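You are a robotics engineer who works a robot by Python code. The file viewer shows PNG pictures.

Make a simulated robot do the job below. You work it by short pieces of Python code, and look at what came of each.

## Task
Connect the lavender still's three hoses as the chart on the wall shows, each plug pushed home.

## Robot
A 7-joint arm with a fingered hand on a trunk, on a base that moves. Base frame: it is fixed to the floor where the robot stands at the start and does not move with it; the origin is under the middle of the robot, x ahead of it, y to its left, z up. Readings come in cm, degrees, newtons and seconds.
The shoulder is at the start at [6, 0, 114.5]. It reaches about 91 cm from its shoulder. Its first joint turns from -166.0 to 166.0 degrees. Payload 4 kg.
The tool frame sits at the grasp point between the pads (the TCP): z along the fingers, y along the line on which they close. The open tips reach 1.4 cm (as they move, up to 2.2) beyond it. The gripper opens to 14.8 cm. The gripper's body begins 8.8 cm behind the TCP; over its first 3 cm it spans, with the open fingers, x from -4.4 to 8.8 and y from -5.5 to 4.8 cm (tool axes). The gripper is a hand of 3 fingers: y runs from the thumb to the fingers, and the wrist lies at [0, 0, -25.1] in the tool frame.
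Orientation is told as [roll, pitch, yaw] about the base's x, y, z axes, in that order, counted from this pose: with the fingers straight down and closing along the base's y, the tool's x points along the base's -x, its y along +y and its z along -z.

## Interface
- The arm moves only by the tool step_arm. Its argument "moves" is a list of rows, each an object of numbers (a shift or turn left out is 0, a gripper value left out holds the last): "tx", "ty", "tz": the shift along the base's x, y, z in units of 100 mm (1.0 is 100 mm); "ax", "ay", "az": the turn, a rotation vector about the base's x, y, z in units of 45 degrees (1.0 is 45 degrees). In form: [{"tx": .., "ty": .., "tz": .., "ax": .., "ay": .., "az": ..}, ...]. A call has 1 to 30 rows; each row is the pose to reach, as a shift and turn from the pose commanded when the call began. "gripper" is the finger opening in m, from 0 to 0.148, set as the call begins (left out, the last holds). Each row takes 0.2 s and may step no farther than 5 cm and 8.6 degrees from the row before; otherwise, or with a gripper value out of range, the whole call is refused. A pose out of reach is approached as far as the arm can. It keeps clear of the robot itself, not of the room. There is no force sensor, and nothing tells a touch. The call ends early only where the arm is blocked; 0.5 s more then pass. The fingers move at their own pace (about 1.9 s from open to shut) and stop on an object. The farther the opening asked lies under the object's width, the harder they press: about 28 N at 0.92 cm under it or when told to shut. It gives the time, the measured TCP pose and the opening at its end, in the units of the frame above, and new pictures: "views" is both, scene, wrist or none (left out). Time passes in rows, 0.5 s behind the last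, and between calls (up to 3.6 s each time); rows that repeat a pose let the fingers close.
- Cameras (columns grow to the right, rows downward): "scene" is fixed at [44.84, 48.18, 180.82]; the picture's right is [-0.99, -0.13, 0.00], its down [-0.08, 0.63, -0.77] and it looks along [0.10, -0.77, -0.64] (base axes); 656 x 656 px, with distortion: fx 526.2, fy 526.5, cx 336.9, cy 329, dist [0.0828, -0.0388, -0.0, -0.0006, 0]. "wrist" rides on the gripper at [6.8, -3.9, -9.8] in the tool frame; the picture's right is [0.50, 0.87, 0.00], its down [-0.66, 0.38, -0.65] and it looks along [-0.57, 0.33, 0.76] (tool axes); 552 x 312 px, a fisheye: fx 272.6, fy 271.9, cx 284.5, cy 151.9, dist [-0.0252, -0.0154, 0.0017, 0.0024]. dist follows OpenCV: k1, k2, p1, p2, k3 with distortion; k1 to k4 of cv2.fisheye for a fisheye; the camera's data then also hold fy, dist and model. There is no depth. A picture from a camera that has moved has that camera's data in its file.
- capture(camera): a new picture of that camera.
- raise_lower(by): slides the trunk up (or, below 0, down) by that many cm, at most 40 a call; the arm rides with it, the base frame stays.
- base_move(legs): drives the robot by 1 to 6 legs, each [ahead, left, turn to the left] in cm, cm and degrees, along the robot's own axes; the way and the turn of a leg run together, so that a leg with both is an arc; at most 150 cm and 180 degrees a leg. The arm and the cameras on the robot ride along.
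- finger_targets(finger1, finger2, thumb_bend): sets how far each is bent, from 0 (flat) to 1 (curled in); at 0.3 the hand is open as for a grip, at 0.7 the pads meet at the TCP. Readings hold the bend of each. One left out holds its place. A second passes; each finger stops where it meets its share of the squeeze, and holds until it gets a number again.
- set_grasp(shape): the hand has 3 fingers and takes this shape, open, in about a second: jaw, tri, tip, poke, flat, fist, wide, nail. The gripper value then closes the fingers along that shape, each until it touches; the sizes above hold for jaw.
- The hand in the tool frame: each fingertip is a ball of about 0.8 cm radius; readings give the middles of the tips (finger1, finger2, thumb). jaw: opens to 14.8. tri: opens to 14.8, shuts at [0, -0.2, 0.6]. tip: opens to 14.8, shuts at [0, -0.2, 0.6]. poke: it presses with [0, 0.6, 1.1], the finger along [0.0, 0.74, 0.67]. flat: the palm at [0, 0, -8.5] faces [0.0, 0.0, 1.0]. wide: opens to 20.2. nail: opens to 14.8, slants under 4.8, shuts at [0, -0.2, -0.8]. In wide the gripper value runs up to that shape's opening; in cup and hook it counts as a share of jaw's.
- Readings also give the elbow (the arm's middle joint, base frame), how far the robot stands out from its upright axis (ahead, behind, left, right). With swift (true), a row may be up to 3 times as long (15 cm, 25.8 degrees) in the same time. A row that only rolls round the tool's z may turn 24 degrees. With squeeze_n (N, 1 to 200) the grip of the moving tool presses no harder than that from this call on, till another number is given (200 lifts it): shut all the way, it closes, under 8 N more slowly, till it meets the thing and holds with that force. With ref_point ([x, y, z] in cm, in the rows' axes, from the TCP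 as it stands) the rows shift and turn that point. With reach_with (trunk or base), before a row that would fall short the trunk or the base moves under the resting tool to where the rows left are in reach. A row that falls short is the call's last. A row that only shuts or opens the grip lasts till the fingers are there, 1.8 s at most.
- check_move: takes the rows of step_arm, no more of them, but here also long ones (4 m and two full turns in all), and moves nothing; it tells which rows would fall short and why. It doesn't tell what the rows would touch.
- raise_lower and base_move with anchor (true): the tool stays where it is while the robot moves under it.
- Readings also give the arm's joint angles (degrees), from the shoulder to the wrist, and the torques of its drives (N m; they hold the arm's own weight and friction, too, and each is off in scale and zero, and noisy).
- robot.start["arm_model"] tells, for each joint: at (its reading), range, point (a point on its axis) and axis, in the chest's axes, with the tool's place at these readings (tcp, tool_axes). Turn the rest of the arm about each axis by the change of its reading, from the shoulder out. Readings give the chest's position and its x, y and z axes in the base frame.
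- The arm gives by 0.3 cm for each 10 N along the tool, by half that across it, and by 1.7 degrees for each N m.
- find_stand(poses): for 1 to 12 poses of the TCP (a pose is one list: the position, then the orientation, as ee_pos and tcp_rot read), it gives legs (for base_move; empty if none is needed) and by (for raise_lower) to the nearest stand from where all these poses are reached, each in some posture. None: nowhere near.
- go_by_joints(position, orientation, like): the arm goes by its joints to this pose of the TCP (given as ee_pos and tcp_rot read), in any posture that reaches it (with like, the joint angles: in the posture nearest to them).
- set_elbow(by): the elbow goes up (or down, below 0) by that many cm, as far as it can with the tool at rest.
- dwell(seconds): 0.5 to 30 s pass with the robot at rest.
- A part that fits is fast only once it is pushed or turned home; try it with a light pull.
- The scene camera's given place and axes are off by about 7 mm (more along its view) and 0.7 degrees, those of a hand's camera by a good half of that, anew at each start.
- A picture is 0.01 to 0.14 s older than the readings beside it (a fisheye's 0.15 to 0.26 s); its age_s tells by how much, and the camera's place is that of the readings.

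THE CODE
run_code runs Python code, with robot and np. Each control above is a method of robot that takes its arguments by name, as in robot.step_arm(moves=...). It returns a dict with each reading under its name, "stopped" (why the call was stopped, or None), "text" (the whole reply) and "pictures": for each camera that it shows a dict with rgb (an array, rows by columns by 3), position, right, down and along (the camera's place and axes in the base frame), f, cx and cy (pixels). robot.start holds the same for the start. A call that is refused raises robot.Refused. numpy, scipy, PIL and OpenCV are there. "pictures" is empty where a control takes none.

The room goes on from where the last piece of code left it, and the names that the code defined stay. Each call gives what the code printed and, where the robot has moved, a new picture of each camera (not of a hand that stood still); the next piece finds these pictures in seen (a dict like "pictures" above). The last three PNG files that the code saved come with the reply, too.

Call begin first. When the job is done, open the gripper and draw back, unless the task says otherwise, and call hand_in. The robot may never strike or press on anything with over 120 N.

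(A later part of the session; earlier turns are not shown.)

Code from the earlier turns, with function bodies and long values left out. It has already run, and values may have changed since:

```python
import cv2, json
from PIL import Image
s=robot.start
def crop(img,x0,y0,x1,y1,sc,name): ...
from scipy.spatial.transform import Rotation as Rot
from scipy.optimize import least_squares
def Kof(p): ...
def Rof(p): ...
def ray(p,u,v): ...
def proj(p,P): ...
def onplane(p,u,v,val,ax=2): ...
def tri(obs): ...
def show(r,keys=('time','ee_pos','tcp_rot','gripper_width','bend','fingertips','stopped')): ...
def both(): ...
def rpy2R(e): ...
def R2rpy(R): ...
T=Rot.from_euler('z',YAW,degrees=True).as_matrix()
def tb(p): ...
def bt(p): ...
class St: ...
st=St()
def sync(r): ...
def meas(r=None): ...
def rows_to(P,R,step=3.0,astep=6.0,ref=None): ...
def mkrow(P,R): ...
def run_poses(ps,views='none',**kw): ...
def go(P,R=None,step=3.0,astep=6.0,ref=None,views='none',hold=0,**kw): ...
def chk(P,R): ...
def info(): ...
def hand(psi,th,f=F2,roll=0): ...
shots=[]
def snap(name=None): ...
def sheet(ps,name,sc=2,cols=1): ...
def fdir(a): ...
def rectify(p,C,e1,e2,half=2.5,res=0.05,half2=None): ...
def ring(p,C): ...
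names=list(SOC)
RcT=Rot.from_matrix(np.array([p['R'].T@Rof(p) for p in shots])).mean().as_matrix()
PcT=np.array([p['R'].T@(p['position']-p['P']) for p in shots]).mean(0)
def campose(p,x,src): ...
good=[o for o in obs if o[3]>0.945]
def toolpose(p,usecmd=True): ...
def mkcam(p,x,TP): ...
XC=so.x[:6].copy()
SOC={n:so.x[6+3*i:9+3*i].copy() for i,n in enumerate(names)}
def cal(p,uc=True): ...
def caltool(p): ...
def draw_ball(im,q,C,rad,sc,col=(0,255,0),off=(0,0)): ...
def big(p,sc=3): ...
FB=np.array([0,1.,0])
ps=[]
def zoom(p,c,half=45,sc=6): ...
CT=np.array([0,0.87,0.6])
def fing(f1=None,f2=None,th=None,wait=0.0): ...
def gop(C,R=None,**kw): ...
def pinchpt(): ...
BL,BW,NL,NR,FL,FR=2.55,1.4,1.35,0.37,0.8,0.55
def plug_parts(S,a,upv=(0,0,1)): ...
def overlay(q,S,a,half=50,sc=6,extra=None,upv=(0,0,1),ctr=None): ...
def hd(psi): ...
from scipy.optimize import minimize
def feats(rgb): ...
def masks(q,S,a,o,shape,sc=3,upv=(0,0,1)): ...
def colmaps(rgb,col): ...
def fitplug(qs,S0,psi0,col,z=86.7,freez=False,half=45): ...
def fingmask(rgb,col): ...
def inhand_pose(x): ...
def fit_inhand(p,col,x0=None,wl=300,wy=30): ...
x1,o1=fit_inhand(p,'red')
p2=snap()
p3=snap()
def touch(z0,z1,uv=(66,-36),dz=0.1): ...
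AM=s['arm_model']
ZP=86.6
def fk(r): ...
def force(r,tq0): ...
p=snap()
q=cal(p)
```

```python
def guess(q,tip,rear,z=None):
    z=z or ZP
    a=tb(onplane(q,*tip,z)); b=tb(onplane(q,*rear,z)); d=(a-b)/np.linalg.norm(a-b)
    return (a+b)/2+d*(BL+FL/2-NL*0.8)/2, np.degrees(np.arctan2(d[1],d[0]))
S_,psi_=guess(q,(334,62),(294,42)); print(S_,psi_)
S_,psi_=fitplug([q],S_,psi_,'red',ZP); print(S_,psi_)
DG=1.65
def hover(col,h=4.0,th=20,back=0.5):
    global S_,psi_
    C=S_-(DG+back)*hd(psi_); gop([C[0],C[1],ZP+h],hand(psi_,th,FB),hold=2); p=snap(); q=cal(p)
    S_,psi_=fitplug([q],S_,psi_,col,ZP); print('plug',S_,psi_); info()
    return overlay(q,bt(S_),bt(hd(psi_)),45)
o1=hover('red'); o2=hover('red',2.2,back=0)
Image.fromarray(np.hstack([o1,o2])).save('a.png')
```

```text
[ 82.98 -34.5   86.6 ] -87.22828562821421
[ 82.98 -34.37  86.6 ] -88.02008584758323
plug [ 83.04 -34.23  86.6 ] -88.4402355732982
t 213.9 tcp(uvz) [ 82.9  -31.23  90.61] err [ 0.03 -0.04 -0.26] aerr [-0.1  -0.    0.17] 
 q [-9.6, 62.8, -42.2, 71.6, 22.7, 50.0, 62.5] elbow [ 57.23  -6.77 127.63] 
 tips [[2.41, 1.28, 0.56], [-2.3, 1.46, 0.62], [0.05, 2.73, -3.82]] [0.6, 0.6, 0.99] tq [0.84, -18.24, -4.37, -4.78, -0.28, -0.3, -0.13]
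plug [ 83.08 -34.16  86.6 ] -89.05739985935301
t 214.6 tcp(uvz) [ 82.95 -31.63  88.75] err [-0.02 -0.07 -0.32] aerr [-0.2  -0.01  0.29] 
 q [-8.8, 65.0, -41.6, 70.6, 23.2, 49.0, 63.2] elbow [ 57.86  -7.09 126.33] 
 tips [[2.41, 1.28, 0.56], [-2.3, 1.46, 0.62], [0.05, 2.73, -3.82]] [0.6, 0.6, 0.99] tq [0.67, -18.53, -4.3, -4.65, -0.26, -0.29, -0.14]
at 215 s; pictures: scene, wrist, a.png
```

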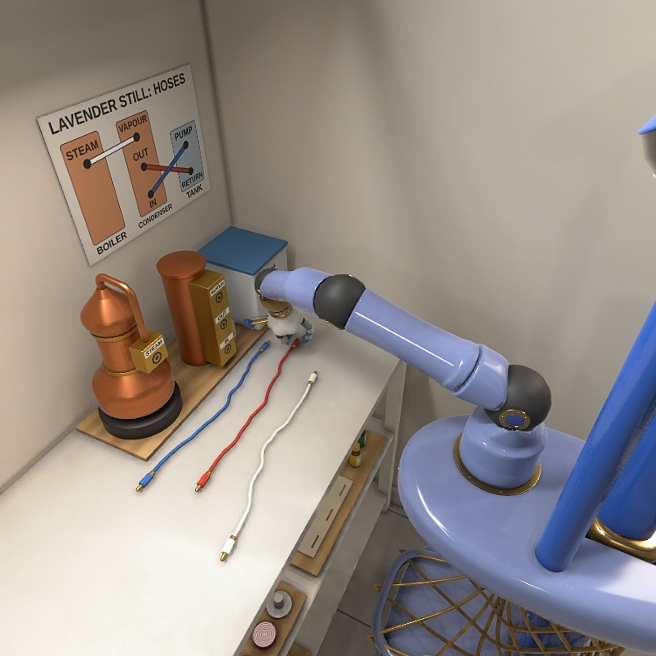

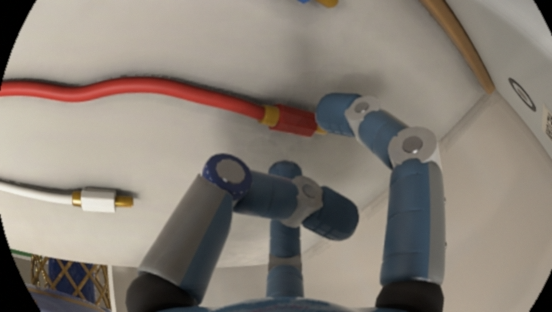

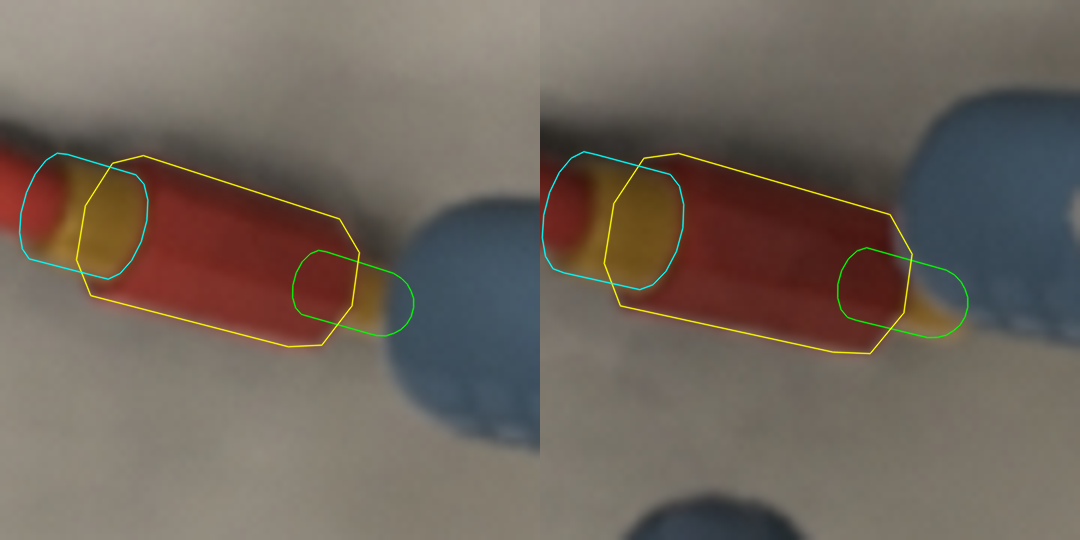

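```python
def descend(th=20,f=None):
    f=FB if f is None else f
    C=S_-DG*hd(psi_); fing(0.625,0.625)
    gop([C[0],C[1],88.0],hand(psi_,th,f),step=0.7,hold=2); tq=[np.array(st.r['joint torques'])]
    gop([C[0],C[1],87.7],hold=1); tq.append(np.array(st.r['joint torques'])); gop([C[0],C[1],87.55],hold=1); tq.append(np.array(st.r['joint torques'])); tq0=np.mean(tq,0)
    log=[]
    for z in np.arange(87.4,86.65,-0.1):
        gop([C[0],C[1],z],hold=1); F=force(st.r,tq0); log.append((round(float(z),2),round(float(F[2]),1),round(float((meas()[0]-st.P)[2]),2)))
        if F[2]>2.2: break
    print(log); return C,z
C,z=descend()
gop([C[0],C[1],z+0.25],hold=1); i0=snap()
fing(0.655,0.655); i1=snap(); fing(0.68,0.68); i2=snap()
gop([C[0],C[1],89.2],step=0.4,hold=2); info(); i3=snap()
x1,o1=fit_inhand(i3,'red')
Image.fromarray(np.hstack([zoom(p,np.array([303,135]),45,4)[0] for p in (i0,i1,i2,i3)])).save('a.png'); Image.fromarray(o1).save('b.png')
```

```text
fing [0.62, 0.62, 1.0] [[2.05, 1.12, 0.58], [-1.95, 1.09, 0.56], [0.05, 2.73, -3.82]] None
[(87.4, -0.1, -0.26), (87.3, -0.1, -0.13), (87.2, -0.4, -0.24), (87.1, -0.2, -0.1), (87.0, -0.1, -0.01), (86.9, 1.9, 0.06), (86.8, 4.7, 0.19)]
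fing [0.65, 0.66, 1.0] [[1.49, 0.94, 0.53], [-1.48, 0.7, 0.36], [0.05, 2.73, -3.82]] None
fing [0.65, 0.65, 1.0] [[1.41, 1.13, 0.54], [-1.19, 0.97, 0.69], [0.05, 2.73, -3.82]] None
t 228.2 tcp(uvz) [ 83.07 -31.57  89.41] err [ 0.04 -0.08 -0.06] aerr [-0.1  -0.1   0.31] 
 q [-8.8, 64.6, -41.7, 70.3, 22.9, 49.7, 63.7] elbow [ 57.93  -7.35 126.72] 
 tips [[1.01, 1.47, 0.61], [-1.4, 0.45, 0.69], [0.05, 2.73, -3.82]] [0.66, 0.66, 1.0] tq [1.26, -17.77, -4.45, -5.26, -0.34, -0.18, -0.06]
inhand [-0.33  2.82 -1.23 -9.9  21.9 ] tip [-1.04  4.22  3.27] cost 1360.8
at 228 s; pictures: scene, wrist, a.png, b.png
```

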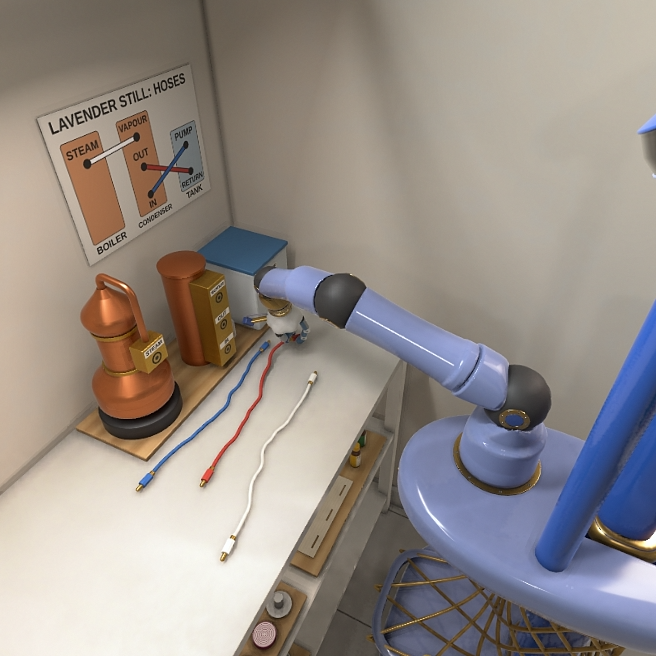

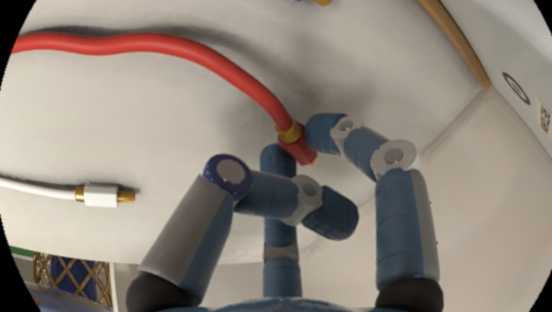

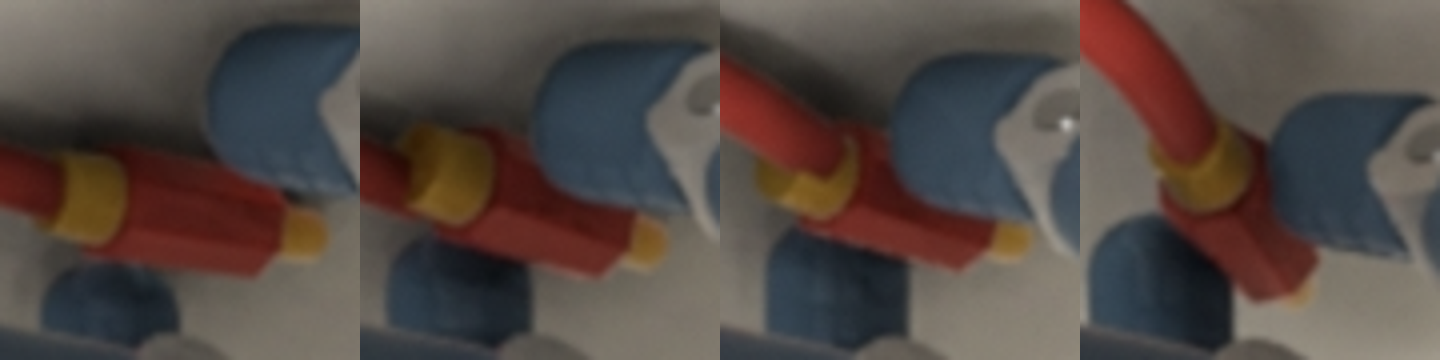

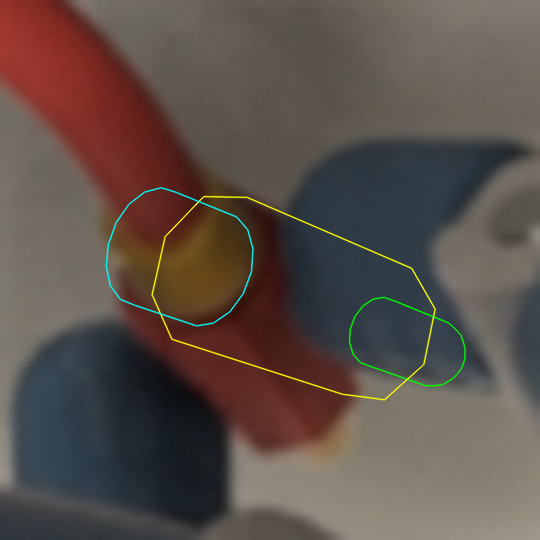

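```python
ims=[]
for k in range(3):
    st.r=robot.dwell(seconds=0.5); print(st.r['fingertips']); ims.append(snap())
gop([C[0],C[1],87.3],step=0.4,hold=1); ims.append(snap()); print(st.r['fingertips'])
fing(0.6,0.6); ims.append(snap())
gop([C[0],C[1],90.5],step=0.7,hold=2); ims.append(snap())
tl=[zoom(p,np.array([290,125]),70,3)[0] for p in ims]
Image.fromarray(np.vstack([np.hstack(tl[:3]),np.hstack(tl[3:])])).save('a.png')
```

```text
[[1.01, 1.47, 0.61], [-1.4, 0.45, 0.69], [0.05, 2.73, -3.82]]
[[1.01, 1.47, 0.61], [-1.4, 0.45, 0.69], [0.05, 2.73, -3.82]]
[[1.01, 1.47, 0.61], [-1.4, 0.45, 0.69], [0.05, 2.73, -3.82]]
[[1.01, 1.47, 0.61], [-1.45, 0.26, 0.59], [0.05, 2.73, -3.82]]
fing [0.6, 0.6, 0.99] [[2.2, 1.46, 0.58], [-2.2, 1.31, 0.65], [0.05, 2.73, -3.82]] None
at 234 s; pictures: scene, wrist, a.png
```

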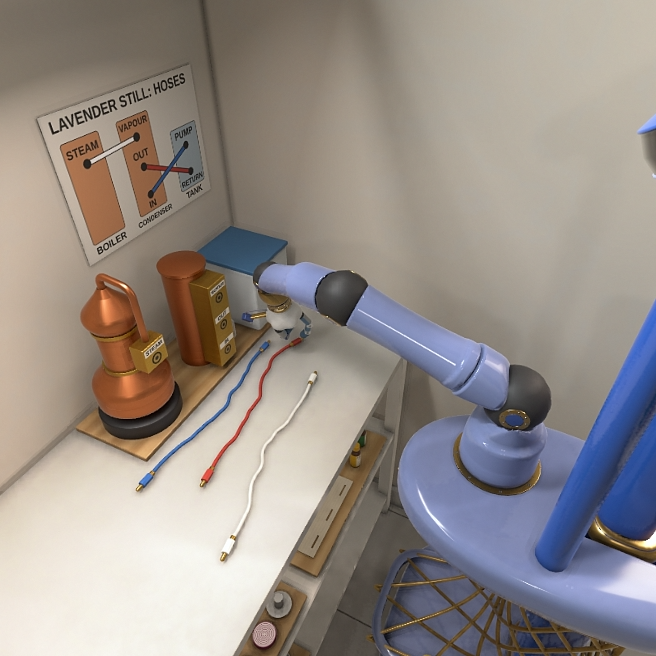

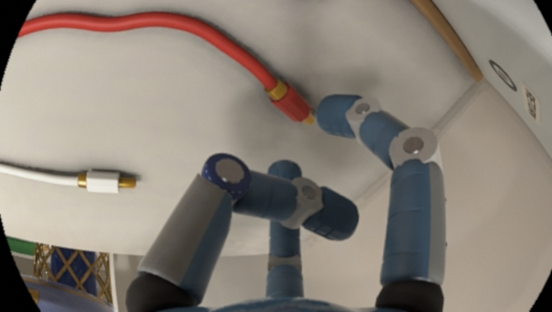

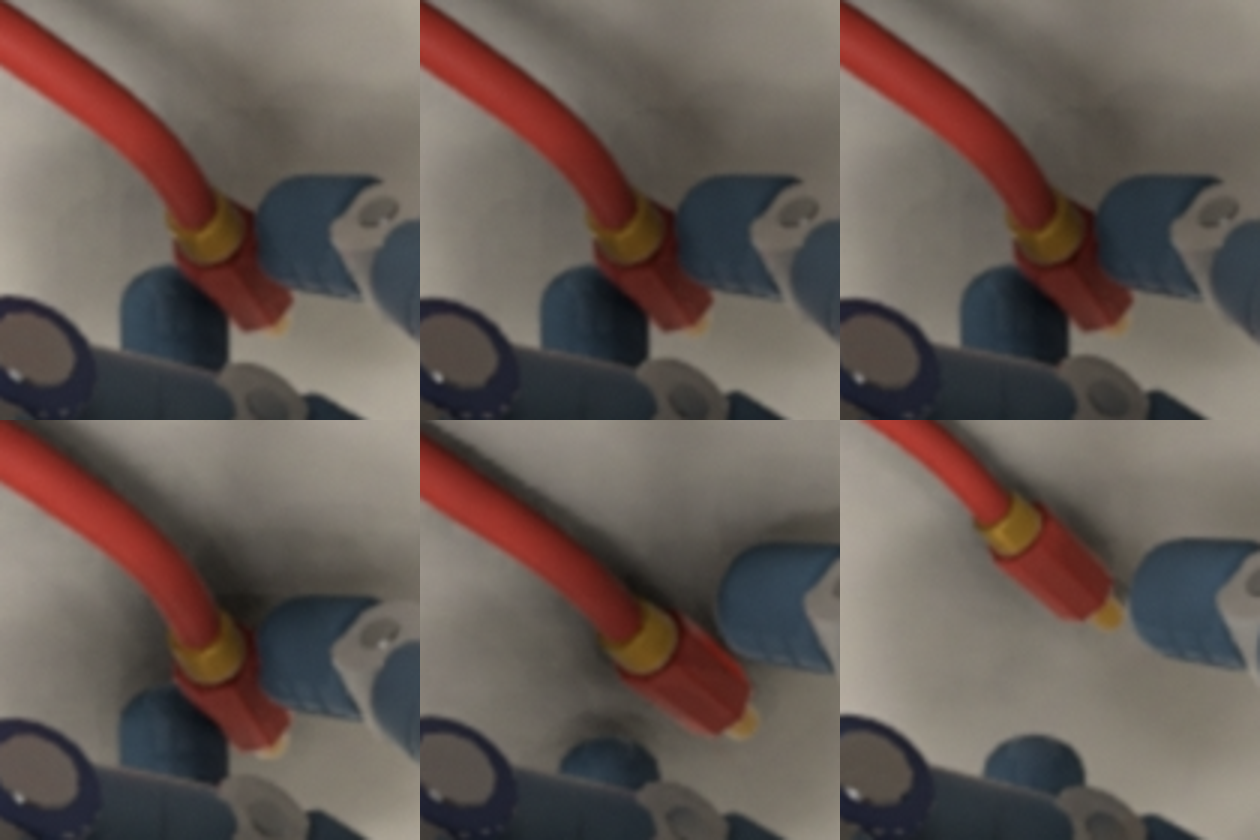

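```python
cs=[cal(p) for p in shots[:16]]
for n,ob in dict(flaskbase=[(cs[0],238.5,121),(cs[1],233,129),(cs[2],346,132)],flaskneck=[(cs[0],236,159),(cs[1],229.5,175),(cs[2],348,176)],
   tankLbot=[(cs[0],201,100),(cs[1],188,108),(cs[2],316.5,110)],lidL=[(cs[0],182,218),(cs[2],326.5,265)],blockRbot=[(cs[0],270.5,104),(cs[1],269.5,113)],blockLbot=[(cs[0],313.5,104),(cs[1],320,113)]).items():
    P,e=tri(ob); print(n,tb(P),e)
q=cal(shots[-1]); S_,psi_=guess(q,(311,120),(278,92)); S_,psi_=fitplug([q],S_,psi_,'red',ZP); print(S_,psi_)
Image.fromarray(overlay(q,bt(S_),bt(hd(psi_)),45)).save('a.png')
R=hand(psi_,20,FB); C=S_-DG*hd(psi_); C[2]=87.1
for rr,zz in [(8.6,-10.2),(11,-11.3)]: print(C+tb(R@(np.array([rr*.866,-rr*.5,zz])-CT)))
```

```text
flaskbase [100.51 -26.8   87.57] [0.17, 0.16, 0.04]
flaskneck [101.66 -26.9   94.29] [0.14, 0.07, 0.13]
tankLbot [ 94.42 -31.96  87.62] [0.24, 0.21, 0.05]
lidL [ 93.61 -31.72 106.75] [0.01, 0.01]
blockRbot [ 95.16 -21.08  88.24] [0.1, 0.1]
blockLbot [ 95.18 -14.56  88.21] [0.01, 0.01]
[ 82.72 -34.56  86.6 ] -112.04906680146729
[ 93.45 -27.9   95.48]
[ 95.94 -27.29  96.1 ]
at 234 s; pictures: a.png
```

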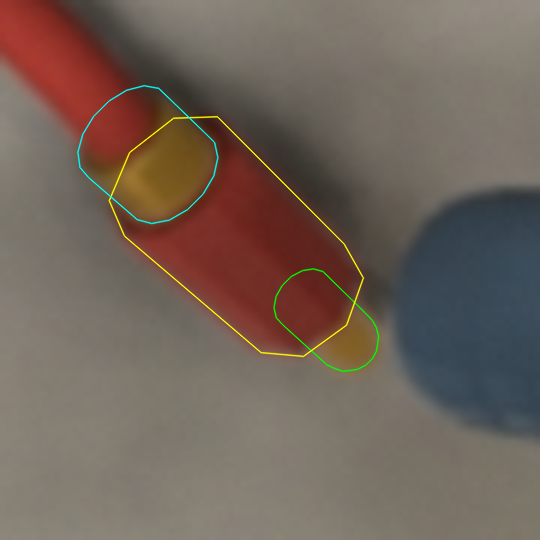

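```python
DG=1.5
o1=hover('red',2.2,back=0)
C=S_-DG*hd(psi_); fing(0.625,0.625)
gop([C[0],C[1],87.2],hand(psi_,20,FB),step=0.4,hold=3); ims=[snap()]; info()
def tiles(ims,name,c=(303,135),half=50,sc=4,cols=4):
    tl=[zoom(p,np.array(c),half,sc)[0] for p in ims]
    while len(tl)%cols: tl.append(tl[0]*0)
    Image.fromarray(np.vstack([np.hstack(tl[i:i+cols]) for i in range(0,len(tl),cols)])).save(name)
for b in [0.64,0.65,0.66]:
    fing(b,b); ims.append(snap())
tiles(ims,'a.png')
```

```text
plug [ 82.69 -34.57  86.6 ] -112.8979046411729
t 235.4 tcp(uvz) [ 83.78 -32.11  88.89] err [ 0.11  0.12 -0.18] aerr [-0.24  0.21 -0.1 ] 
 q [-4.4, 73.7, -45.8, 51.7, 25.6, 67.4, 87.9] elbow [ 59.18  -9.94 121.29] 
 tips [[2.2, 1.46, 0.58], [-2.2, 1.31, 0.65], [0.05, 2.73, -3.82]] [0.6, 0.6, 1.0] tq [0.86, -19.83, -3.85, -4.45, -0.38, -0.18, -0.16]
fing [0.62, 0.62, 0.99] [[1.95, 1.23, 0.58], [-2.04, 1.15, 0.6], [0.05, 2.73, -3.82]] None
t 238.1 tcp(uvz) [ 83.7  -32.31  87.23] err [ 0.03 -0.06 -0.24] aerr [-0.24  0.21  0.15] 
 q [-3.8, 75.5, -45.3, 50.7, 25.9, 66.6, 88.8] elbow [ 59.71 -10.34 120.68] 
 tips [[1.95, 1.23, 0.58], [-2.04, 1.15, 0.6], [0.05, 2.73, -3.82]] [0.62, 0.62, 1.0] tq [1.19, -19.37, -3.98, -4.93, -0.38, -0.07, -0.1]
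fing [0.64, 0.64, 0.99] [[1.7, 1.01, 0.63], [-1.58, 0.89, 0.62], [0.05, 2.73, -3.82]] None
fing [0.65, 0.65, 1.0] [[1.51, 0.92, 0.59], [-1.51, 0.87, 0.62], [0.05, 2.73, -3.82]] None
fing [0.66, 0.67, 0.99] [[1.37, 0.71, 0.6], [-1.34, 0.75, 0.59], [0.05, 2.73, -3.82]] None
at 241 s; pictures: scene, wrist, a.png
```

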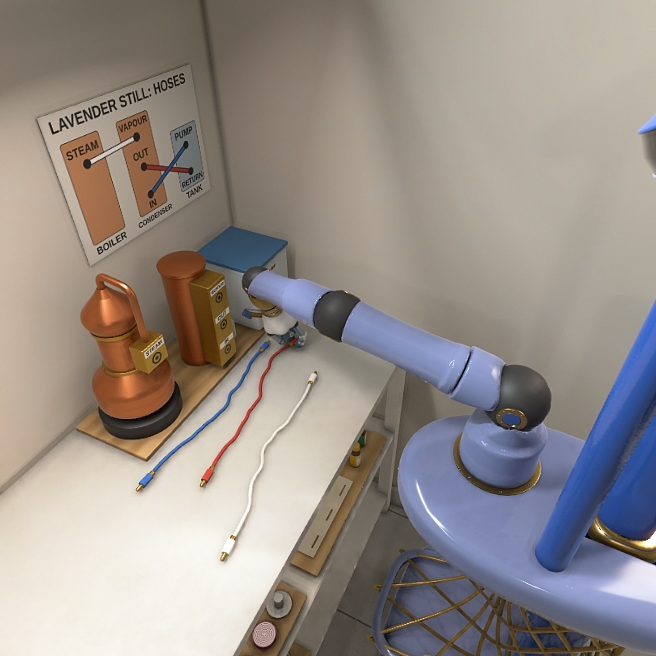

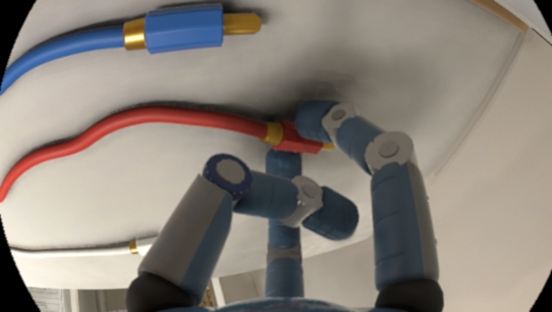

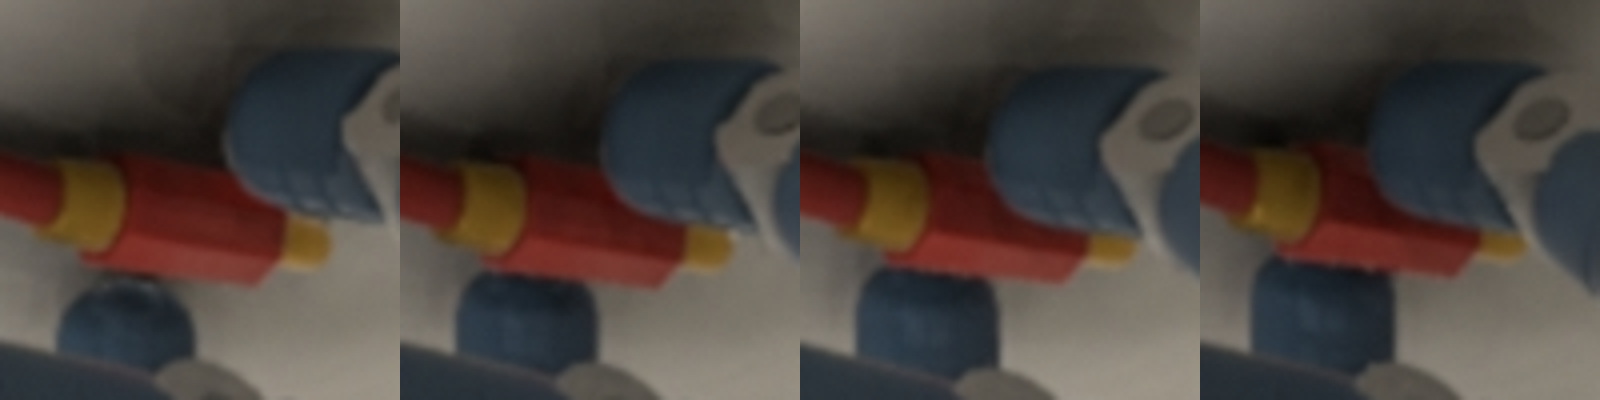

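```python
ims=[]
for b in [0.668,0.675]:
    fing(b,b); ims.append(snap())
gop([C[0],C[1],87.8],step=0.3,hold=1); ims.append(snap()); print(st.r['fingertips'])
gop([C[0],C[1],89.2],step=0.4,hold=2); ims.append(snap()); print(st.r['fingertips'])
tiles(ims,'a.png'); x1,o1=fit_inhand(ims[-1],'red'); Image.fromarray(o1).save('b.png')
```

```text
fing [0.65, 0.65, 1.0] [[1.21, 0.86, 0.67], [-1.43, 1.01, 0.74], [0.05, 2.73, -3.82]] None
fing [0.65, 0.65, 1.0] [[1.38, 1.15, 0.58], [-1.24, 1.47, 0.63], [-0.05, 2.86, -3.91]] None
[[1.16, 1.34, 0.62], [-1.28, 1.6, 0.59], [-0.03, 2.85, -4.08]]
[[1.14, 1.26, 0.45], [-1.33, 1.57, 0.57], [-0.03, 2.85, -4.08]]
inhand [-0.19  1.86 -0.21  4.95 25.69] tip [0.09 3.66 2.17] cost 597.8
at 246 s; pictures: scene, wrist, a.png, b.png
```

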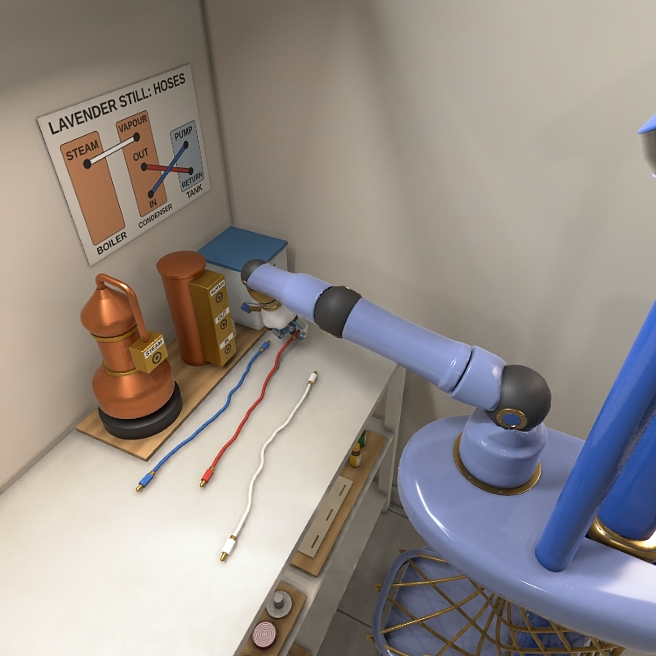

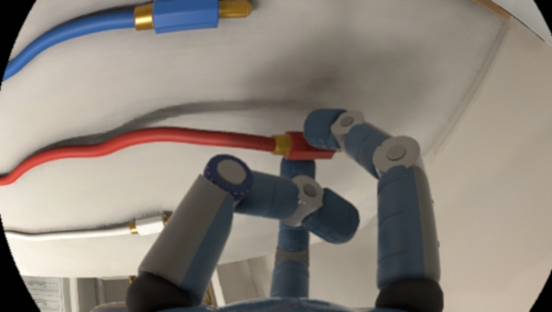

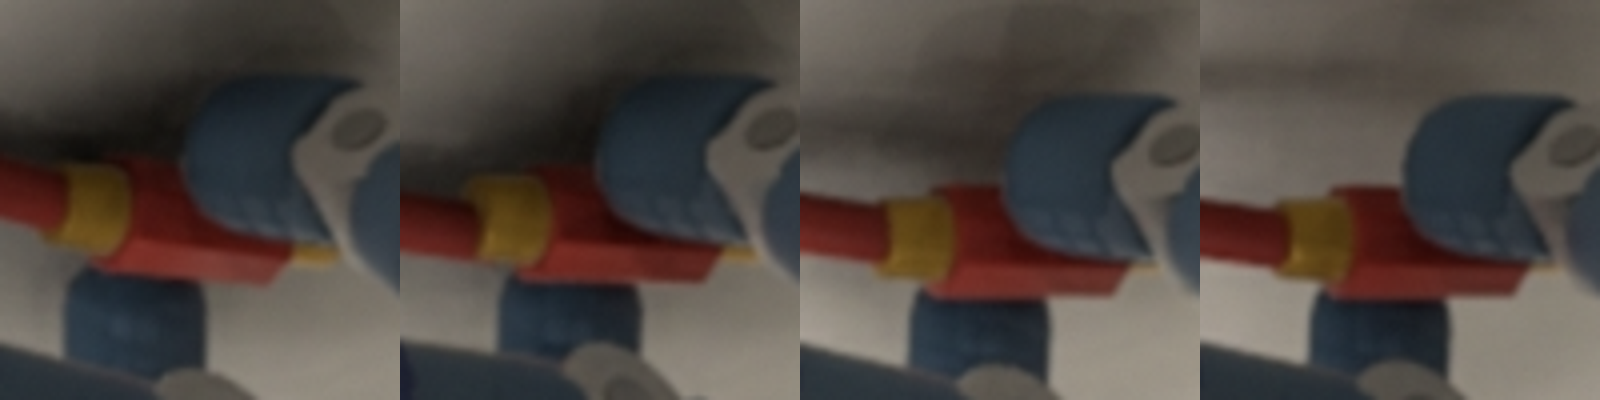

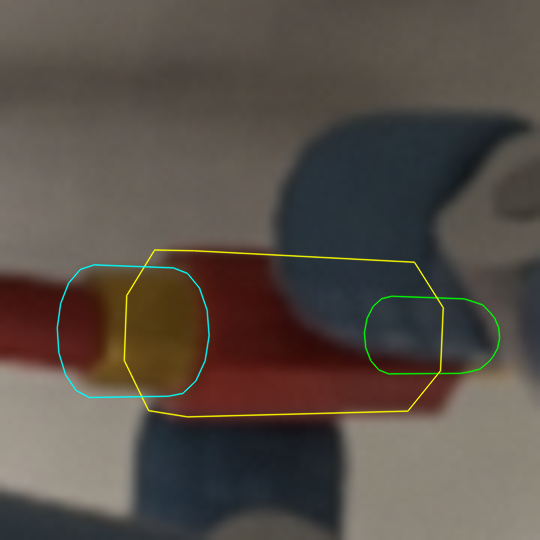

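```python
ims=[]
for P,psi in [((83.3,-35,91),-90),((84,-37.5,92.3),-60),((85,-39.5,92.7),-30),((86,-40.45,92.7),0)]:
    gop(P,hand(psi,20,FB),step=0.6,astep=3,hold=2); ims.append(snap()); print(st.r['fingertips'])
info(); tiles(ims,'a.png'); sheet(ims,'b.png',sc=1,cols=2)
```

```text
[[1.14, 1.26, 0.45], [-1.33, 1.57, 0.57], [-0.03, 2.85, -4.08]]
[[1.14, 1.26, 0.45], [-1.33, 1.57, 0.57], [-0.03, 2.85, -4.08]]
[[1.14, 1.26, 0.45], [-1.33, 1.57, 0.57], [-0.03, 2.85, -4.08]]
[[1.14, 1.26, 0.45], [-1.33, 1.57, 0.57], [-0.03, 2.85, -4.08]]
t 255.8 tcp(uvz) [ 84.99 -40.55  92.9 ] err [ 0.01 -0.1  -0.07] aerr [ 0.   -0.5   0.05] 
 q [32.4, 54.8, 1.3, 68.2, 14.6, 40.4, -41.5] elbow [ 51.   -25.57 131.09] 
 tips [[1.14, 1.26, 0.45], [-1.33, 1.57, 0.57], [-0.03, 2.85, -4.08]] [0.65, 0.63, 1.0] tq [1.11, -18.77, 0.51, -6.42, 0.17, -0.4, -0.07]
at 256 s; pictures: scene, wrist, a.png, b.png
```

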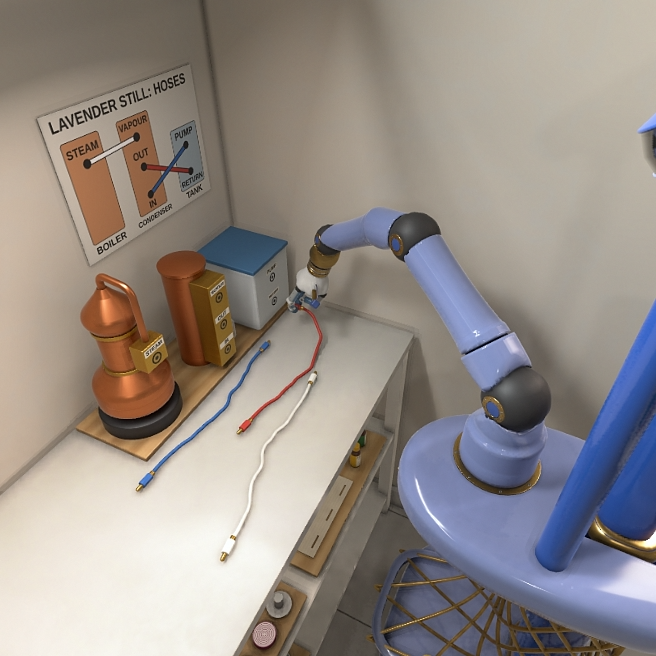

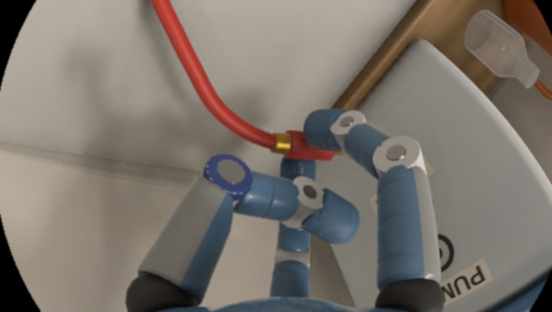

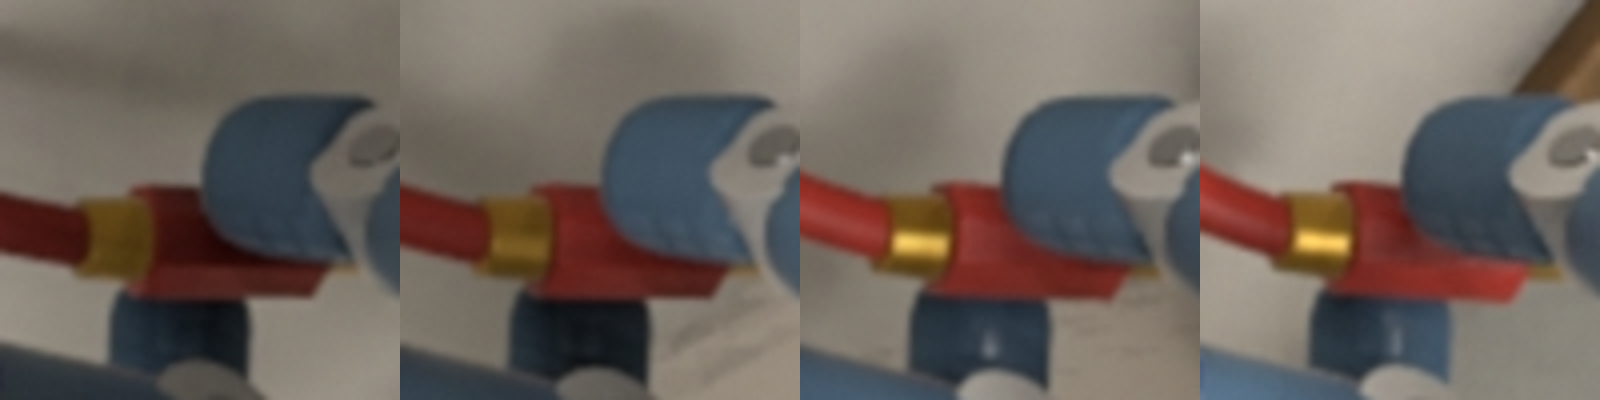

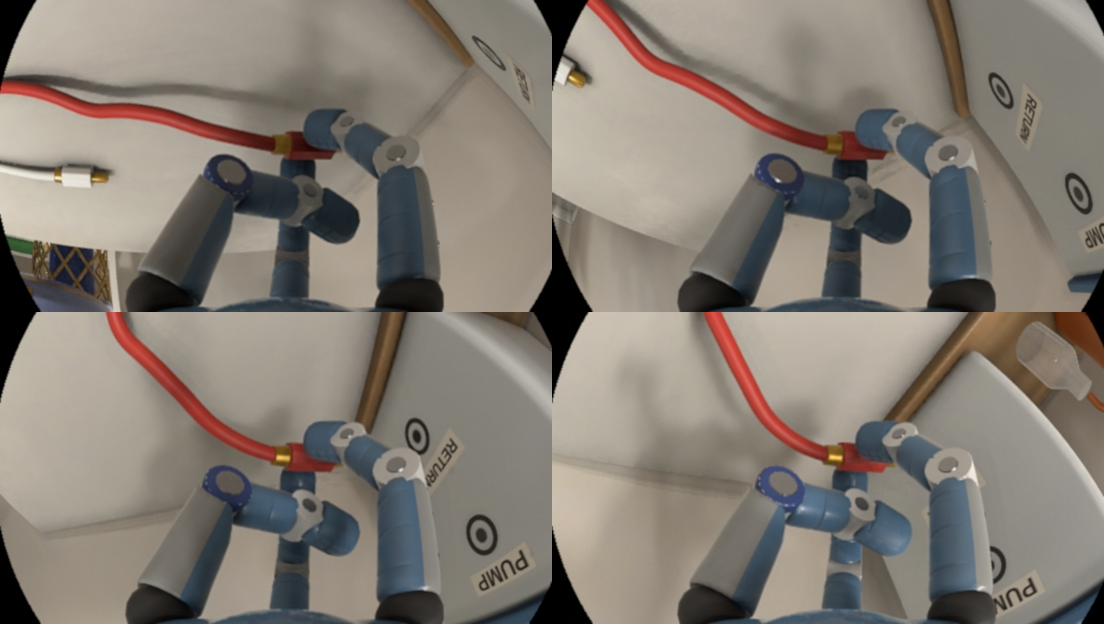

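```python
def inhand_pose(x):
    t=np.radians(x[4]*10); y=np.radians(x[3]*10)
    a=np.array([np.sin(y),np.cos(y)*np.cos(t),np.cos(y)*np.sin(t)]); upv=np.array([0,np.sin(t),-np.cos(t)])
    S=CT+np.array([x[0],0,0])+a*x[1]+upv*x[2]
    ro=np.radians(x[5]*30) if len(x)>5 else 0
    return S,a,Rot.from_rotvec(a*ro).apply(upv)
def fit_inhand(p,col,wl=1500,wy=40,yaw0=None,lat0=None,starts=None,verbose=True):
    q=caltool(p); o=np.array([245,90]); im=p['rgb'][90:180,245:360]; br,bo=colmaps(im,col)
    w=1-cv2.dilate(fingmask(im,col).astype(np.uint8),np.ones((2,2),np.uint8)).astype(np.float32)
    n,lab,stt,cen=cv2.connectedComponentsWithStats((br[:,:55]>0.5).astype(np.uint8)); k=1+np.argmax(stt[1:,4]); cx,cy=cen[k]
    Y,X=np.mgrid[:br.shape[0],:br.shape[1]]
    w[(X<cx-1)&(br<0.5)&((bo>0.2) if bo is not None else (abs(Y-cy)<8))]=0
    hl=(im.min(2)>150)&(np.hypot(X-cx,Y-cy)<7); w[hl]=0
    br=br*((np.hypot(X-cx,Y-cy)<17)|((X>cx+30)&(Y>cy-8)))
    tp=p['tips']; mid=(tp[0]+tp[1])/2; d=tp[0]-tp[1]
    yaw0=-np.degrees(np.arctan2(d[1]*0.94+d[2]*0.34,d[0])) if yaw0 is None else yaw0
    xl=mid[0] if lat0 is None else lat0
    def cost(x,pri=True):
        S,a,upv=inhand_pose(x); m1,m2=masks(q,S,a,o,br.shape,upv=upv)
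        e=(w*(m1-br)**2).sum()+((w*(m2-bo)**2).sum() if bo is not None else 0)
        lat=(S+a*np.dot(mid-S,a))[0]
        return e+(wl*(lat-xl)**2+wy*(x[3]-yaw0/10)**2 if pri else 0)
    best=None
    for x in starts or [[0,1.7,-0.4,yaw0/10,2.0,0],[0,2.1,-0.3,yaw0/10,2.6,0.4],[0,1.4,-0.7,yaw0/10,1.8,-0.4]]:
        x=np.array(x,float)
        for it in range(2):
            so=minimize(cost,x,method='Nelder-Mead',options=dict(initial_simplex=np.vstack([x,x+(0.25 if it==0 else 0.1)*np.eye(6)]),xatol=0.005,fatol=0.03,maxfev=600)); x=so.x
        if best is None or so.fun<best.fun: best=so
    S,a,upv=inhand_pose(best.x); c=S+a*np.dot(mid-S,a)
    if verbose: print('inhand',best.x*[1,1,1,10,10,30],'yaw0',round(yaw0,1),'tip',S+NL*a,'axis-mid',c-mid,'behind shoulder',round(np.dot(S-mid,a),2),'cost',round(best.fun,1),round(cost(best.x,False),1))
    return best.x,overlay(q,S,a,45,6,upv=upv,ctr=np.array([305,138]))
p=ims[-1]
xa,oa=fit_inhand(p,'red'); xb,ob=fit_inhand(p,'red',wy=0.1); xc,oc=fit_inhand(p,'red',wl=1,wy=0.1)
xd,od=fit_inhand(ims[-2],'red'); xd,od=fit_inhand(ims[-3],'red')
Image.fromarray(np.hstack([oa,ob,oc])).save('a.png')
```

```text
inhand [-0.19  1.95 -0.25  9.01 17.05  4.77] yaw0 7.7 tip [0.33 3.92 1.79] axis-mid [-0.02 -0.14  0.47] behind shoulder 1.45 cost 135.1 134.1
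inhand [-0.19  1.98 -0.24 11.22 14.99  0.89] yaw0 7.7 tip [0.45 3.96 1.67] axis-mid [ 0.   -0.12  0.45] behind shoulder 1.46 cost 135.0 135.0
inhand [-0.35  2.09 -0.4   8.   16.86 45.53] yaw0 7.7 tip [0.13 4.01 1.97] axis-mid [-0.18 -0.16  0.62] behind shoulder 1.56 cost 130.3 130.3
inhand [-0.18  1.9  -0.23  8.83 18.14  2.57] yaw0 7.7 tip [0.32 3.85 1.82] axis-mid [-0.01 -0.15  0.46] behind shoulder 1.4 cost 129.8 129.2
inhand [-0.17  1.86 -0.2   7.1  21.9   3.81] yaw0 7.7 tip [0.22 3.75 1.97] axis-mid [-0.02 -0.18  0.45] behind shoulder 1.38 cost 126.5 125.8
at 256 s; pictures: a.png
```

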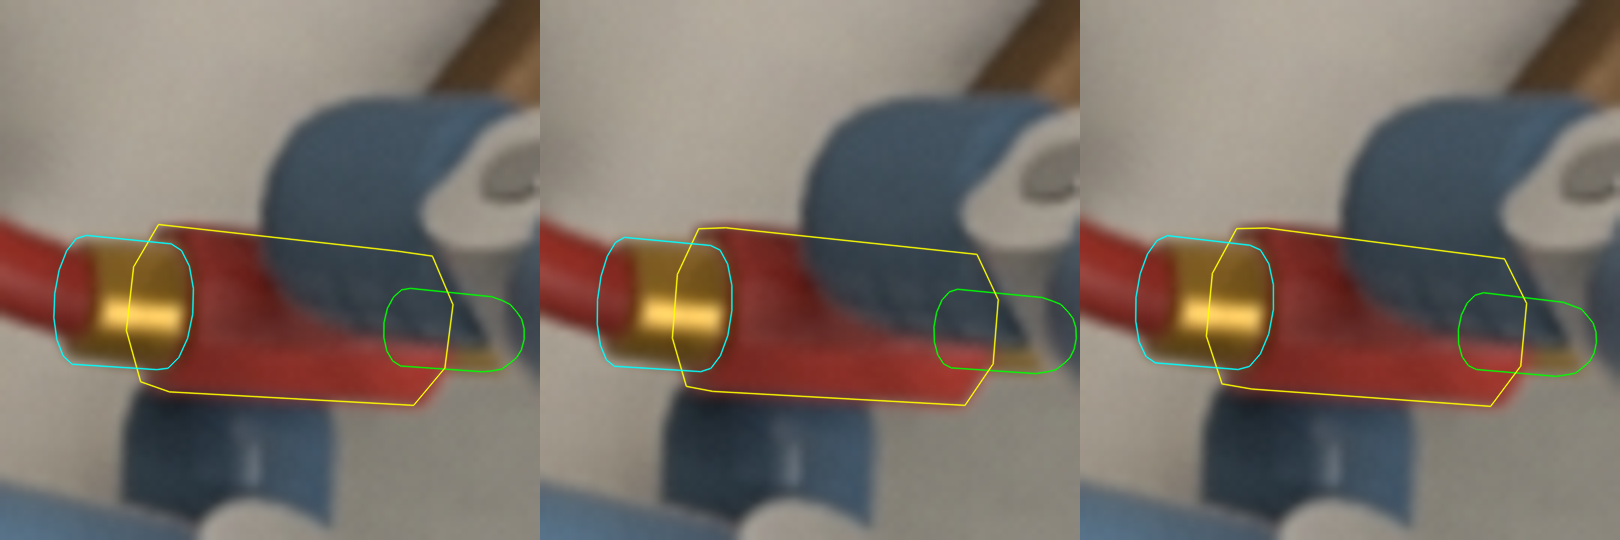

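```python
for p in ims[1:3]:
    for n in ('RET','PUMP'):
        X,sc,_=ring(cal(p),SOC[n]); print(n,X,round(sc,2),SOC[n])
def align(x,R=None):
    S,a,upv=inhand_pose(x); R=st.R if R is None else R
    cur=R@a; tg=bt([1,0,0]); ax=np.cross(cur,tg); n=np.linalg.norm(ax)
    Rn=Rot.from_rotvec(ax/n*np.arcsin(n)).as_matrix()@R
    return Rn,S+NL*a
SAG=np.array([0,0,0.1])
def tipto(n,depth,R,tip,off=(0,0),**kw):
    X=SOC[n]+np.array([depth,off[0],off[1]])+SAG
    return go(bt(X)-R@tip,R,ref=tip,**kw)
def viewins(p,x,n,half=60,sc=5):
    q=caltool(p); qc=cal(p); S,a,upv=inhand_pose(x)
    def ex(z,o,sc):
        t=np.linspace(0,2*np.pi,40)
        for rr in (0.45,1.13):
            uv=proj(qc,bt(SOC[n]+rr*np.stack([0*t,np.cos(t),np.sin(t)],1))); cv2.polylines(z,[np.round((uv-o+0.5)*sc-0.5).astype(np.int32)],True,(255,0,255),1,cv2.LINE_AA)
    return overlay(q,S,a,half,sc,upv=upv,ctr=np.array([320,145]),extra=ex)
XH=xa.copy(); Ri,tip=align(XH); print(R2rpy(T.T@Ri),tip)
tipto('RET',-1.0,Ri,tip,step=0.6,astep=3,hold=2); info(); p=snap(); x2,o2=fit_inhand(p,'red')
Image.fromarray(viewins(p,x2,'RET',60,8)).save('a.png')
```

```text
RET [ 93.9  -40.92  92.  ] 0.94 [ 93.9  -40.43  92.27]
PUMP [ 93.97 -41.11 100.25] 0.92 [ 93.97 -40.49 100.26]
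RET [ 93.9  -40.62  92.08] 0.94 [ 93.9  -40.43  92.27]
PUMP [ 93.97 -40.74 100.22] 0.97 [ 93.97 -40.49 100.26]
[ 17.09  -0.23 -99.01] [0.33 3.92 1.79]
t 257.6 tcp(uvz) [ 88.55 -40.19  92.77] err [-0.08 -0.11 -0.17] aerr [-0.02 -0.31  0.26] 
 q [25.8, 62.1, -5.3, 53.0, 13.2, 49.0, -25.9] elbow [ 54.56 -23.73 127.07] 
 tips [[1.14, 1.26, 0.45], [-1.33, 1.78, 0.6], [-0.03, 2.85, -4.08]] [0.66, 0.63, 1.0] tq [1.02, -20.31, -0.03, -6.59, 0.06, -0.39, -0.16]
inhand [-0.24  2.   -0.3  12.28 12.84 36.61] yaw0 12.3 tip [0.47 3.99 1.62] axis-mid [-0.01 -0.11  0.5 ] behind shoulder 1.37 cost 146.9 146.8
at 258 s; pictures: scene, wrist, a.png
```

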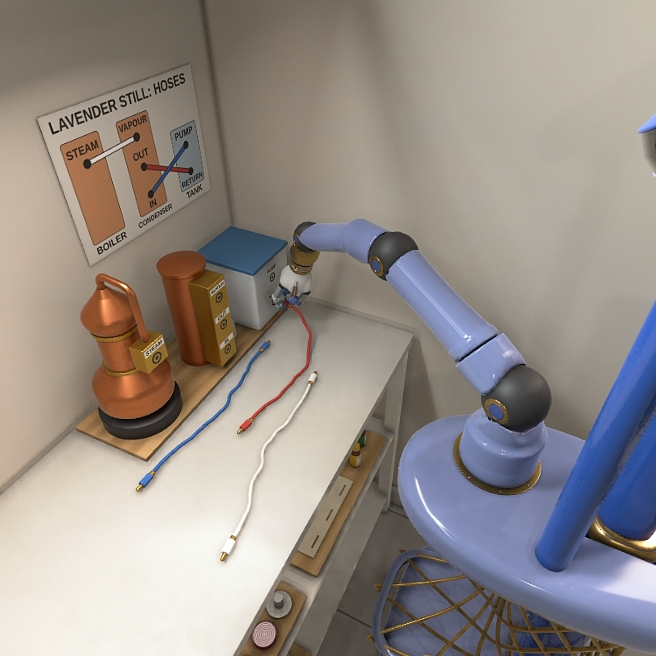

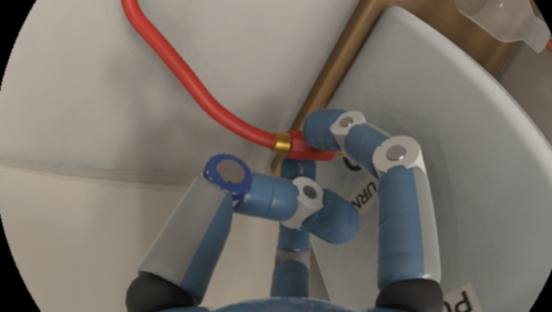

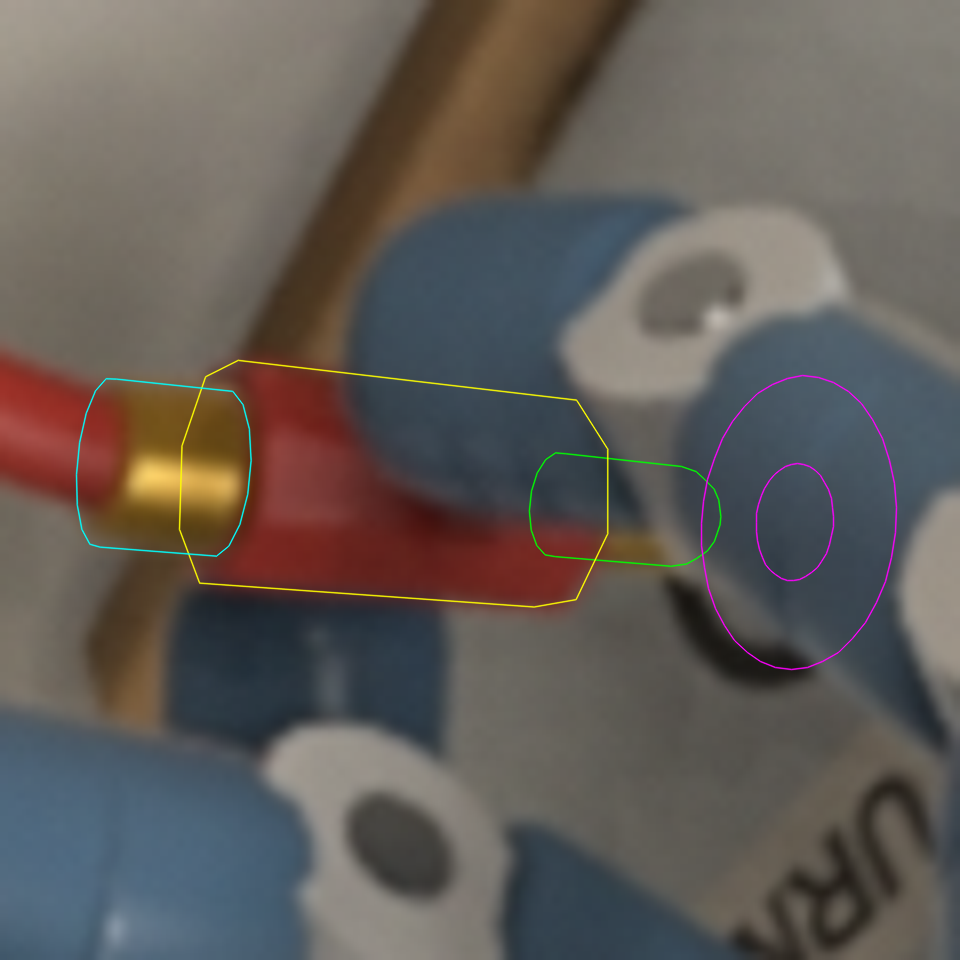

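```python
def allobs(k0=16):
    out=[]
    for k in range(k0,len(shots)):
        q=cal(shots[k],False)
        for n,Cc in SOC.items():
            uv=proj(q,bt(Cc)); d=tb(q['position'])-Cc
            if not(15<uv[0]<537 and 15<uv[1]<297) or -d[0]/np.linalg.norm(d)<0.25 or np.linalg.norm(d)>35: continue
            X,sc,im=ring(q,Cc)
            if sc>0.9: out.append((k,n,proj(q,bt(X)),sc))
    return out
new=allobs(); print([(k,n,round(float(sc),2)) for k,n,uv,sc in new])
def BA(ob,freef=False):
    ks=sorted(set(o[0] for o in ob)); TPs={k:toolpose(shots[k],False) for k in ks}; nb=6+18+1
    def res(x):
        cp={}
        for i,k in enumerate(ks):
            d=x[nb+6*i:nb+6*i+6]; P,R=TPs[k]
            cp[k]=mkcam(shots[k],x,(P+d[:3]*0.055,Rot.from_rotvec(d[3:]*np.radians(0.1)).as_matrix()@R))
            if freef: cp[k]['f']=cp[k]['f']*(1+x[24]); cp[k]['fy']=cp[k]['fy']*(1+x[24])
        return np.concatenate([(proj(cp[k],bt(x[6+3*names.index(n):9+3*names.index(n)]))-uv)/(0.15 if sc>0.96 else 0.3) for k,n,uv,sc in ob]+[x[nb:],[x[24]/0.02]])
    x=np.concatenate([XC]+[SOC[n] for n in names]+[np.zeros(1+6*len(ks))]); so=least_squares(res,x,loss='soft_l1',f_scale=2)
    sd=np.sqrt(np.diag(np.linalg.inv(so.jac.T@so.jac)))
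    print('rms',np.sqrt(np.mean(so.fun[:2*len(ob)]**2)),np.sqrt(np.mean(so.fun[2*len(ob):]**2)),'d',so.x[:3],np.degrees(so.x[3:6]),'f',so.x[24].round(4),'cam',PcT+RcT@so.x[:3],'sd',sd[:9]); print(so.x[6:24].reshape(-1,3))
    return so.x
xf=BA(good+new,True); xg=BA(good+new)
```

```text
[(16, 'OUT', 0.99), (16, 'VAP', 0.99), (17, 'IN', 0.98), (40, 'RET', 0.91), (63, 'RET', 0.95), (63, 'PUMP', 0.92), (64, 'RET', 0.94), (64, 'PUMP', 0.97)]
rms 0.2532698195737609 0.43678030647240335 d [ 0.04 -0.31 -0.97] [-0.51 -0.09  0.03] f -0.0025 cam [  7.45  -4.32 -10.45] sd [0.04 0.07 0.1  0.   0.   0.   0.06 0.03 0.09]
[[ 93.84 -17.95  92.53]
 [ 93.82 -17.95 100.54]
 [ 93.8  -17.96 108.53]
 [ 93.68 -40.42  92.54]
 [ 93.66 -40.42 100.53]
 [ 93.87   3.51 107.55]]
rms 0.2656905612610066 0.4402644784371894 d [ 0.05 -0.31 -1.04] [-0.5  -0.12  0.02] f -0.0 cam [  7.5   -4.33 -10.5 ] sd [0.04 0.07 0.06 0.   0.   0.   0.05 0.03 0.09]
[[ 93.86 -17.96  92.52]
 [ 93.83 -17.95 100.53]
 [ 93.82 -17.96 108.52]
 [ 93.69 -40.42  92.53]
 [ 93.67 -40.41 100.52]
 [ 93.9    3.51 107.53]]
at 258 s; pictures: none, as the robot has not moved
```

```python
XC_old=XC.copy(); SOC_old={k:v.copy() for k,v in SOC.items()}
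def cal(p,uc=False): return mkcam(p,XC,toolpose(p,uc))
for xx in (XC_old,xg[:6]):
    XC=xx.copy(); print(fitplug([cal(p) for p in ps[1:]],[81.9,2.35,86.7],93.5,'red',freez=True))
SOC={n:xg[6+3*i:9+3*i].copy() for i,n in enumerate(names)}
p=shots[-1]; x2,o2=fit_inhand(p,'red')
Image.fromarray(viewins(p,x2,'RET',60,8)).save('a.png')
S,a,upv=inhand_pose(x2); P,R=toolpose(p,False); print('tip-socket',tb(P+R@(S+NL*a))-SOC['RET'],'axis',tb(R@a))
```

```text
(array([81.99,  2.38, 86.48]), np.float64(92.60817444214013))
(array([81.97,  2.39, 86.77]), np.float64(92.66748246376032))
inhand [-0.24  2.   -0.06 12.42 12.55 -9.99] yaw0 12.3 tip [0.48 4.05 1.37] axis-mid [-0.01 -0.06  0.27] behind shoulder 1.36 cost 145.9 145.8
tip-socket [-0.81  0.09  0.13] axis [0.99 0.07 0.08]
at 258 s; pictures: a.png
```

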